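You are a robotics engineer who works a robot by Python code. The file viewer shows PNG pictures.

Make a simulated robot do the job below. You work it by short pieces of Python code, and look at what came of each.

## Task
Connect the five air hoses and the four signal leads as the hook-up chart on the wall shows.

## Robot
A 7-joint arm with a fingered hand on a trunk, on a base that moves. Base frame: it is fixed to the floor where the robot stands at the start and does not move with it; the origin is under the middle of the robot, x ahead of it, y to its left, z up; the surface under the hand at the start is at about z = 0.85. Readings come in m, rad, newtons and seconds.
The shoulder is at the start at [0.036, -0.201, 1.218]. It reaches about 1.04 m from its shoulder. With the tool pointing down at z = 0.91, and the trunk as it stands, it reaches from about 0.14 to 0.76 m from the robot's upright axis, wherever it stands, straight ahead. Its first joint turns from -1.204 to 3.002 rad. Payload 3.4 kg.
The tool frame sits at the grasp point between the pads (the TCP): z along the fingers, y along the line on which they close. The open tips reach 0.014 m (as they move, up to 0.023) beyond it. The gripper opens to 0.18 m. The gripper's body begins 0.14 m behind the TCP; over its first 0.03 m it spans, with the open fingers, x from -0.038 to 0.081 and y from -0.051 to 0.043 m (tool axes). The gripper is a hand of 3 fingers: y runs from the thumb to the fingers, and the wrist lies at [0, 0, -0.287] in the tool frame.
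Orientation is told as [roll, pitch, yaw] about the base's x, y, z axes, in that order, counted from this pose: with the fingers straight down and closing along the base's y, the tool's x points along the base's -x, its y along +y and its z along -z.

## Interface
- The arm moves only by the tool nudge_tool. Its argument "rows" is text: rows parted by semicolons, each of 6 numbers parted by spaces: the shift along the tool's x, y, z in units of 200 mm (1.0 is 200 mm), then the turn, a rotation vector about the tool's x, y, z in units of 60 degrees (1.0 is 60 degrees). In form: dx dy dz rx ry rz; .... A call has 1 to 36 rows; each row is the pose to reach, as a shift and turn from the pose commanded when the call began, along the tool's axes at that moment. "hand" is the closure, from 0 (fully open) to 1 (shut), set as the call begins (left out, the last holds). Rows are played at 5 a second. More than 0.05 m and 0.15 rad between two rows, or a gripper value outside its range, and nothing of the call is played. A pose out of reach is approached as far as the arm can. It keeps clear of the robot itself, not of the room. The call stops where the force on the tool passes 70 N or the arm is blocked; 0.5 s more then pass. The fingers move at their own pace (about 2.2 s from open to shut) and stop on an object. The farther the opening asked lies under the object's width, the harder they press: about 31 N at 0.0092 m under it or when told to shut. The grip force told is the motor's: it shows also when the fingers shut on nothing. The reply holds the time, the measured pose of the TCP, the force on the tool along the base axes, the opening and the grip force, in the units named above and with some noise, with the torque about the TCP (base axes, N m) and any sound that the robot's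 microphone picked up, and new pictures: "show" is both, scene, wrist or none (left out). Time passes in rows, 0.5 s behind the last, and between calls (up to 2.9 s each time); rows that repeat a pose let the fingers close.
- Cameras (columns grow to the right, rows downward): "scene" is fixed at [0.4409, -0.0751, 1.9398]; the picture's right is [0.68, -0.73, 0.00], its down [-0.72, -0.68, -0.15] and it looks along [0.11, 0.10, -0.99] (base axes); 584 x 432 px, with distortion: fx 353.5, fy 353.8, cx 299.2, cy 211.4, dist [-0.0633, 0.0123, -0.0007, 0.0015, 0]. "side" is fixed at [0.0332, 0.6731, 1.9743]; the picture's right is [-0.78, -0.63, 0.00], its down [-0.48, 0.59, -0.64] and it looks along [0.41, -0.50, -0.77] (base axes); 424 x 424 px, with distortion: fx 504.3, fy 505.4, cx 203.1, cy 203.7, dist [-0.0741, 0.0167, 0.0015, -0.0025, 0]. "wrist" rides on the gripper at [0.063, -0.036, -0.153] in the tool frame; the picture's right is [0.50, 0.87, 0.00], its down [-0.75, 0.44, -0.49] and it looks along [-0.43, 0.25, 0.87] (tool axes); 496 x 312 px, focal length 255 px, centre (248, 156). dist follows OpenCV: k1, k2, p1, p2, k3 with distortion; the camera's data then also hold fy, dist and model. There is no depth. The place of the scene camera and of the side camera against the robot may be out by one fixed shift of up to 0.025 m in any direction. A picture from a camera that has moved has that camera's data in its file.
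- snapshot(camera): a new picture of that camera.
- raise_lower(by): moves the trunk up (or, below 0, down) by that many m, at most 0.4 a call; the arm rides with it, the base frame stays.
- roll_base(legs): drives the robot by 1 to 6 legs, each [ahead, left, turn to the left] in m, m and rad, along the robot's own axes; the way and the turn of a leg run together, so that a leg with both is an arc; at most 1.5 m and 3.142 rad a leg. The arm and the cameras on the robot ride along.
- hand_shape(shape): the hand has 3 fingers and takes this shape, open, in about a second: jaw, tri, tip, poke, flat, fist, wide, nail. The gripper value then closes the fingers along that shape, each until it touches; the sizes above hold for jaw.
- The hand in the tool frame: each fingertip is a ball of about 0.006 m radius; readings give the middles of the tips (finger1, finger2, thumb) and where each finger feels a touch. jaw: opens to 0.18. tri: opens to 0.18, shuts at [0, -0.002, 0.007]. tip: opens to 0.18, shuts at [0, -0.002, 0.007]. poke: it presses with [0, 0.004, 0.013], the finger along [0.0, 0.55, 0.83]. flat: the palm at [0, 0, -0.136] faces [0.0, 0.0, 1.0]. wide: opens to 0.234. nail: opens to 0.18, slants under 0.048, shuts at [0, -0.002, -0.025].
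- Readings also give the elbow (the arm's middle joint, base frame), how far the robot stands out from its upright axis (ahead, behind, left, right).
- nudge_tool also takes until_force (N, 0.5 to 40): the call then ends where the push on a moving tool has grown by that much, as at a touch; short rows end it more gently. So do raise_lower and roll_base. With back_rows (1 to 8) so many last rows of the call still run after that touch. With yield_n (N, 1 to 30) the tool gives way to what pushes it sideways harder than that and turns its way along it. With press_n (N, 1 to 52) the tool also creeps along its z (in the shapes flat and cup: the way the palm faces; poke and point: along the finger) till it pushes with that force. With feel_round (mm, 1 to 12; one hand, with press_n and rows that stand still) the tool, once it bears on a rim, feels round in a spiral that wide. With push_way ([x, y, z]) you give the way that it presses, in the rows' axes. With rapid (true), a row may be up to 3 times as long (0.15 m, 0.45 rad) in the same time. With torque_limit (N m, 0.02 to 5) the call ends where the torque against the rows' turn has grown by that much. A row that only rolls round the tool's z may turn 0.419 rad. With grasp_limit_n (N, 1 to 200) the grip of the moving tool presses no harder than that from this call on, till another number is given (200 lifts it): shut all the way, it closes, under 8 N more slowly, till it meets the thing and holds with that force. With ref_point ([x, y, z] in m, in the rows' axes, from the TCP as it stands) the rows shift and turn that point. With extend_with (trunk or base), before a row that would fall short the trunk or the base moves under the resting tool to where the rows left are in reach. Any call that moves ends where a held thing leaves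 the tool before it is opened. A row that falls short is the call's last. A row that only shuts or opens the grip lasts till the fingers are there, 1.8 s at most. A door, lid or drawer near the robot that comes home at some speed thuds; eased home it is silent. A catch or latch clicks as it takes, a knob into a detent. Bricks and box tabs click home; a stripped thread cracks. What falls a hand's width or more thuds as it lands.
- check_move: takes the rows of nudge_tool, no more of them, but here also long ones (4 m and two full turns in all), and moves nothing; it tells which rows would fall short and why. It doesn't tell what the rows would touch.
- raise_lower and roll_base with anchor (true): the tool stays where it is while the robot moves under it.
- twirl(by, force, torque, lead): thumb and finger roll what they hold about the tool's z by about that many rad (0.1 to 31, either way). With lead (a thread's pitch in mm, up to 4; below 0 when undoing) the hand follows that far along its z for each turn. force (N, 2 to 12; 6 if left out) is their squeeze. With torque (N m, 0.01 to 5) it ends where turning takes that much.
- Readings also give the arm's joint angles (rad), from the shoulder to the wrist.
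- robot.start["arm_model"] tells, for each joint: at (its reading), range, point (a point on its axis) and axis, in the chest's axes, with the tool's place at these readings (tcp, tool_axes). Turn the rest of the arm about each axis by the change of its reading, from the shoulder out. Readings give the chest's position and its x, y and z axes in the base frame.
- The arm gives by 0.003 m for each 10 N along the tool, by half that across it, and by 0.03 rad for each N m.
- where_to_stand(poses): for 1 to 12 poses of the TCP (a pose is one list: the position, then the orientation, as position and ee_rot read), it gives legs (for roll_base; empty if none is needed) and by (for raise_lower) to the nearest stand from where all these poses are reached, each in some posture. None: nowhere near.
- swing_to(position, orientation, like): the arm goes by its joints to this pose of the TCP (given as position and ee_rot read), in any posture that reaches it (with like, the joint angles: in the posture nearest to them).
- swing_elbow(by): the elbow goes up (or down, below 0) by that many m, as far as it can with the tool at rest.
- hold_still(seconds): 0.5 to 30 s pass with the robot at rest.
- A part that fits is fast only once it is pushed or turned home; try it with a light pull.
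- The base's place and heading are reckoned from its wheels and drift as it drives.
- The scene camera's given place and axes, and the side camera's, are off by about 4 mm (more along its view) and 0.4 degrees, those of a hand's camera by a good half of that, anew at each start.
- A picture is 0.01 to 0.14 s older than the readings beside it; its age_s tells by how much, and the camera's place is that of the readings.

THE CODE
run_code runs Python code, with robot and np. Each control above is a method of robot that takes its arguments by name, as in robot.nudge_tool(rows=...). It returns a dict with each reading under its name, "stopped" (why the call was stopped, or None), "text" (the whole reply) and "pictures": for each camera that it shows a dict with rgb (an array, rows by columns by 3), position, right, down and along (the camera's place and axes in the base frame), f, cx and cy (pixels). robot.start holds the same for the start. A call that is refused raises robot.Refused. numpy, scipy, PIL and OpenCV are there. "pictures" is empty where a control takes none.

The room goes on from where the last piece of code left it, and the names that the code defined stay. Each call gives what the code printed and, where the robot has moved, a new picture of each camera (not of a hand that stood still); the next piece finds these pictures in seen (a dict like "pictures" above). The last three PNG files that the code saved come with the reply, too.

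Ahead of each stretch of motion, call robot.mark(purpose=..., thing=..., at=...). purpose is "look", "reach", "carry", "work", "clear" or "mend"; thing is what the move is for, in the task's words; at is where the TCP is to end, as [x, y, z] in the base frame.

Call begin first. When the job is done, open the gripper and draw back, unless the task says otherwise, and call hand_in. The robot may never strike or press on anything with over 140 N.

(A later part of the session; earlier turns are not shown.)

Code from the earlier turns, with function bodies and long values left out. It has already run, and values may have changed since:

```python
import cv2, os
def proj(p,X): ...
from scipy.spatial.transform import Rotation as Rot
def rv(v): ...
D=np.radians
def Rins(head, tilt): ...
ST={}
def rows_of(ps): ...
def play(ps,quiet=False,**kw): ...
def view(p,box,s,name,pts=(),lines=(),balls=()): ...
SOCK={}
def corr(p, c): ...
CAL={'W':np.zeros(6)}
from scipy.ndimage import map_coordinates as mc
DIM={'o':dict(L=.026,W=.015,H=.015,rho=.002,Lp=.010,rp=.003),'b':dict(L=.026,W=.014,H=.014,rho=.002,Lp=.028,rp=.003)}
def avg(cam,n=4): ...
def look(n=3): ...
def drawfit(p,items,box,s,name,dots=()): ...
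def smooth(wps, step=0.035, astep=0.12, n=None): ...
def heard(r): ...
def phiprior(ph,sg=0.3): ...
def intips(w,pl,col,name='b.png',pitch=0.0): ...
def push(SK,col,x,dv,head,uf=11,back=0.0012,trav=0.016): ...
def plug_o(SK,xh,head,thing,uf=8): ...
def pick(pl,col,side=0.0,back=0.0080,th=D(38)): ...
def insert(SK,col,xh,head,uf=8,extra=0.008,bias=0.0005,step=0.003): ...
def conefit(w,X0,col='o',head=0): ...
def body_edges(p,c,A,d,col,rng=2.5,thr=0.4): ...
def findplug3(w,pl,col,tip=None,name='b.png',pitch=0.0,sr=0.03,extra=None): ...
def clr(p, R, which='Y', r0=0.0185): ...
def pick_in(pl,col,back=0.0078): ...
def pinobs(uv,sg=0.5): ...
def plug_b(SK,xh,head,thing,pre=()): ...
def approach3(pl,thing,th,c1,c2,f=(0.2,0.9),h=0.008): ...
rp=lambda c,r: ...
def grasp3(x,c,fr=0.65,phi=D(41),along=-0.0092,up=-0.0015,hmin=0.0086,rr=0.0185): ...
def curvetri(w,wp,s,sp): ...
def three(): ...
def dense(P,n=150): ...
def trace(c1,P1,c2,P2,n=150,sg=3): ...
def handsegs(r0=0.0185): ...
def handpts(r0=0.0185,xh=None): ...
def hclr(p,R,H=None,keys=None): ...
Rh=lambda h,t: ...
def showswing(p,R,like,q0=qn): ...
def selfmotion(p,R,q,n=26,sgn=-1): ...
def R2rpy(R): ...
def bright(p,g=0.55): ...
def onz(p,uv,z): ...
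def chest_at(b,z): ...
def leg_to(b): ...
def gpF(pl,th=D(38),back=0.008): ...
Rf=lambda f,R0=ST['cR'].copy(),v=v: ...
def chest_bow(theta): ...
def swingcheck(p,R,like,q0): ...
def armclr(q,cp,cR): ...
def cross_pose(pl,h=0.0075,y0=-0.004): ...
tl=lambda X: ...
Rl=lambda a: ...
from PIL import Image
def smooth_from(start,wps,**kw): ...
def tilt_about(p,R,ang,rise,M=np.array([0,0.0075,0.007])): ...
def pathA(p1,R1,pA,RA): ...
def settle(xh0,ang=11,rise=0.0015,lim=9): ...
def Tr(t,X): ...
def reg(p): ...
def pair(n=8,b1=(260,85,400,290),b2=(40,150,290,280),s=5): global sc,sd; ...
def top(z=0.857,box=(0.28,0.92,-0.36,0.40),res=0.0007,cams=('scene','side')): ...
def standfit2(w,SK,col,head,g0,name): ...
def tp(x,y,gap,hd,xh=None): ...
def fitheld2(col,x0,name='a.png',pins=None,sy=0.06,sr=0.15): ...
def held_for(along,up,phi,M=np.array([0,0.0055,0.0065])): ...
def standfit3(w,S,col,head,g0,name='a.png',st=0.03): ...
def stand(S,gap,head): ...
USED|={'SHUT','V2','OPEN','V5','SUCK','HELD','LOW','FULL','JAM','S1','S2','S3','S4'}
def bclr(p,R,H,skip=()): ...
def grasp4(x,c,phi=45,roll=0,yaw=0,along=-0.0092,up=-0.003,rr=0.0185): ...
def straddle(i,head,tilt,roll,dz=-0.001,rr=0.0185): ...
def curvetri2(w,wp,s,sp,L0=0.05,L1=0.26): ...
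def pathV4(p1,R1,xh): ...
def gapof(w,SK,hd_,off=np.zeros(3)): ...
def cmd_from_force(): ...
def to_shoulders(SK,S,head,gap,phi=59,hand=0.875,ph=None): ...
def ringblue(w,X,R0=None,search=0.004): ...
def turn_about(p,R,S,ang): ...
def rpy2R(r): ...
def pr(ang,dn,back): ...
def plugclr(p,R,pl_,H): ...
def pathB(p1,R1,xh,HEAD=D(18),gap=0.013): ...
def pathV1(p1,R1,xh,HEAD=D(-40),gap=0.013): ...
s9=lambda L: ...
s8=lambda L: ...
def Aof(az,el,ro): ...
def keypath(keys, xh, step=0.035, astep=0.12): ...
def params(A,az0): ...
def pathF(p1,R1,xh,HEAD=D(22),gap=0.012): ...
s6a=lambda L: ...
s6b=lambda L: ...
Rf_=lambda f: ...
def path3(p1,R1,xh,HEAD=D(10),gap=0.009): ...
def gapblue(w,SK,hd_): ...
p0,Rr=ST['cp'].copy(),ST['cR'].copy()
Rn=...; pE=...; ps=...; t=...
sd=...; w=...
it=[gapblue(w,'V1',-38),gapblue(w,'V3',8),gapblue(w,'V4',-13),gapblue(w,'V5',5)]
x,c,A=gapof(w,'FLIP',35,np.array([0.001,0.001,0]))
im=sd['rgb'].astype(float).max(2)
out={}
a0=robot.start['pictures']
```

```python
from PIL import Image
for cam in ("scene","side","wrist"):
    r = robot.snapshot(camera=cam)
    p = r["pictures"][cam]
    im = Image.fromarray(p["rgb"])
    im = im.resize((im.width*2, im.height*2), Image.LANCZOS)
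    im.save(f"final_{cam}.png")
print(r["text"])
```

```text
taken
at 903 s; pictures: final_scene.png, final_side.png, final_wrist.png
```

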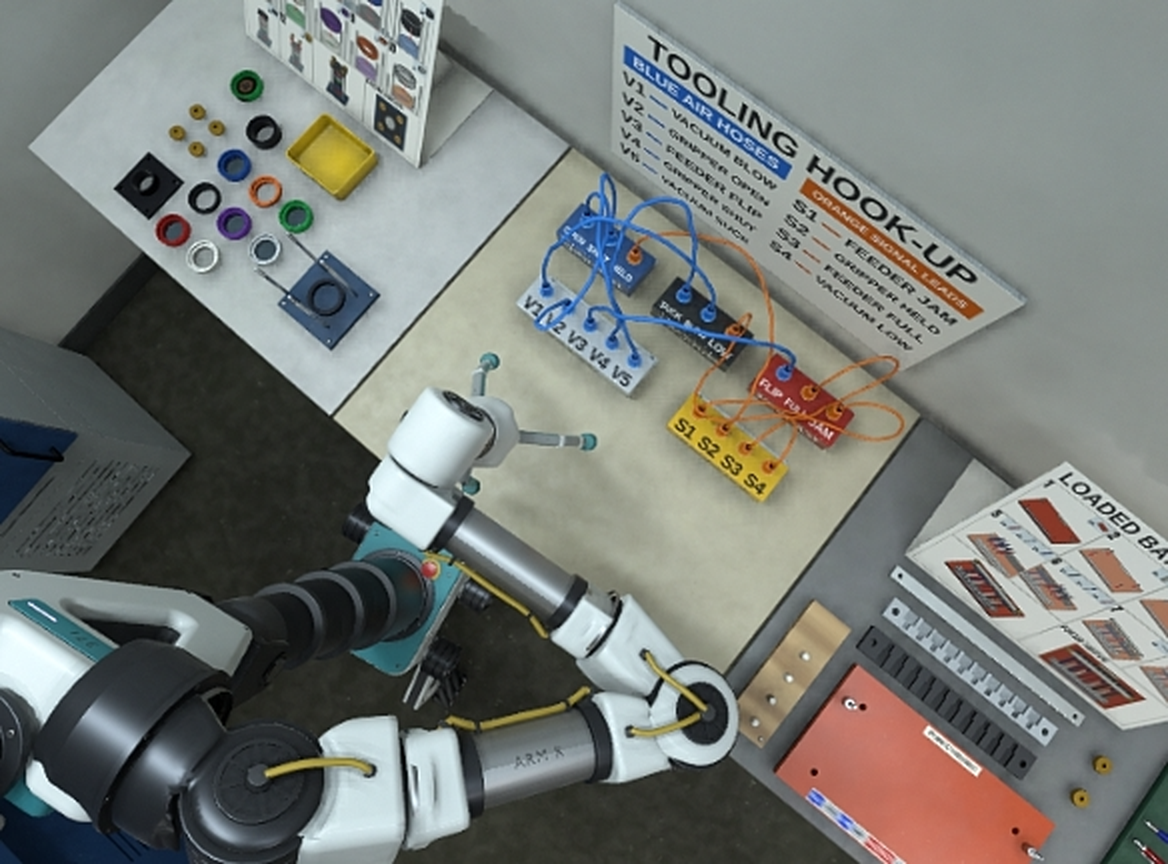

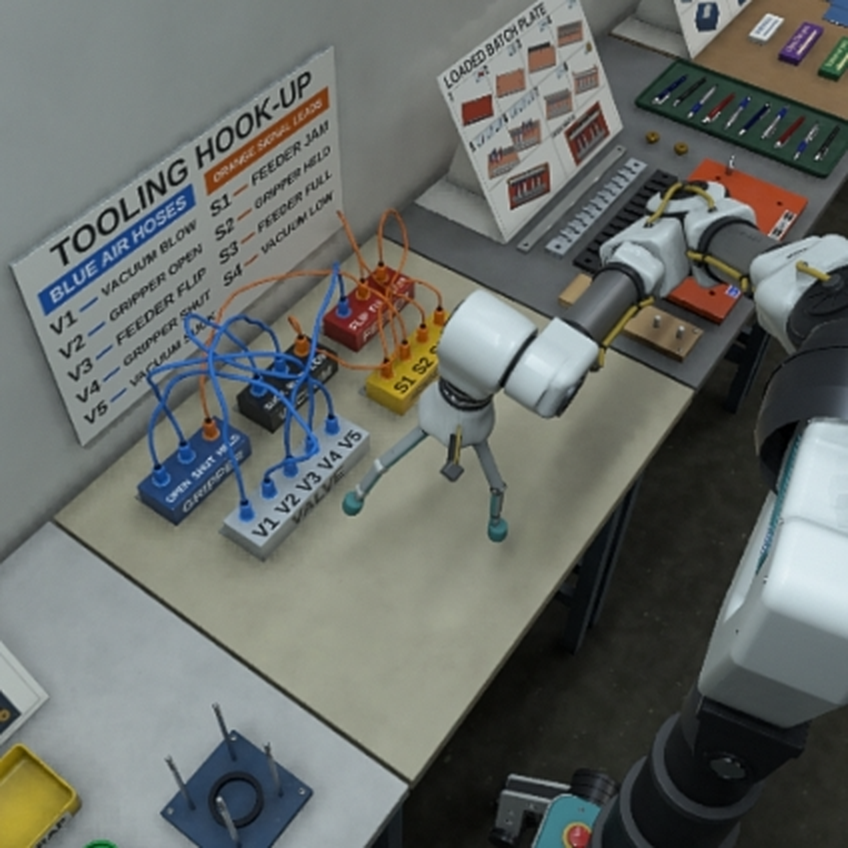

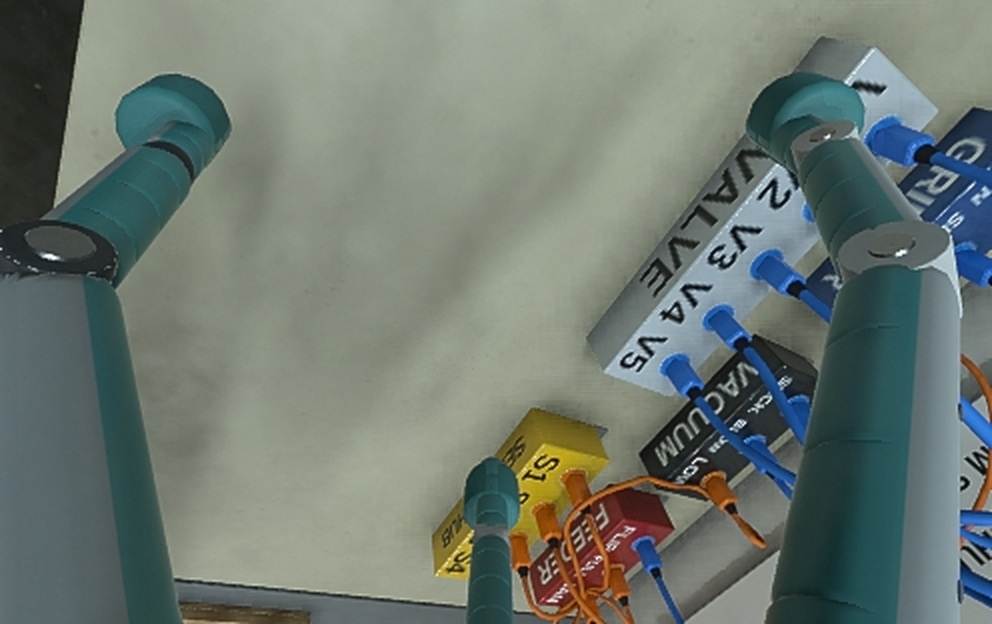

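Request:
hand_in()

```text
Handed in.
```

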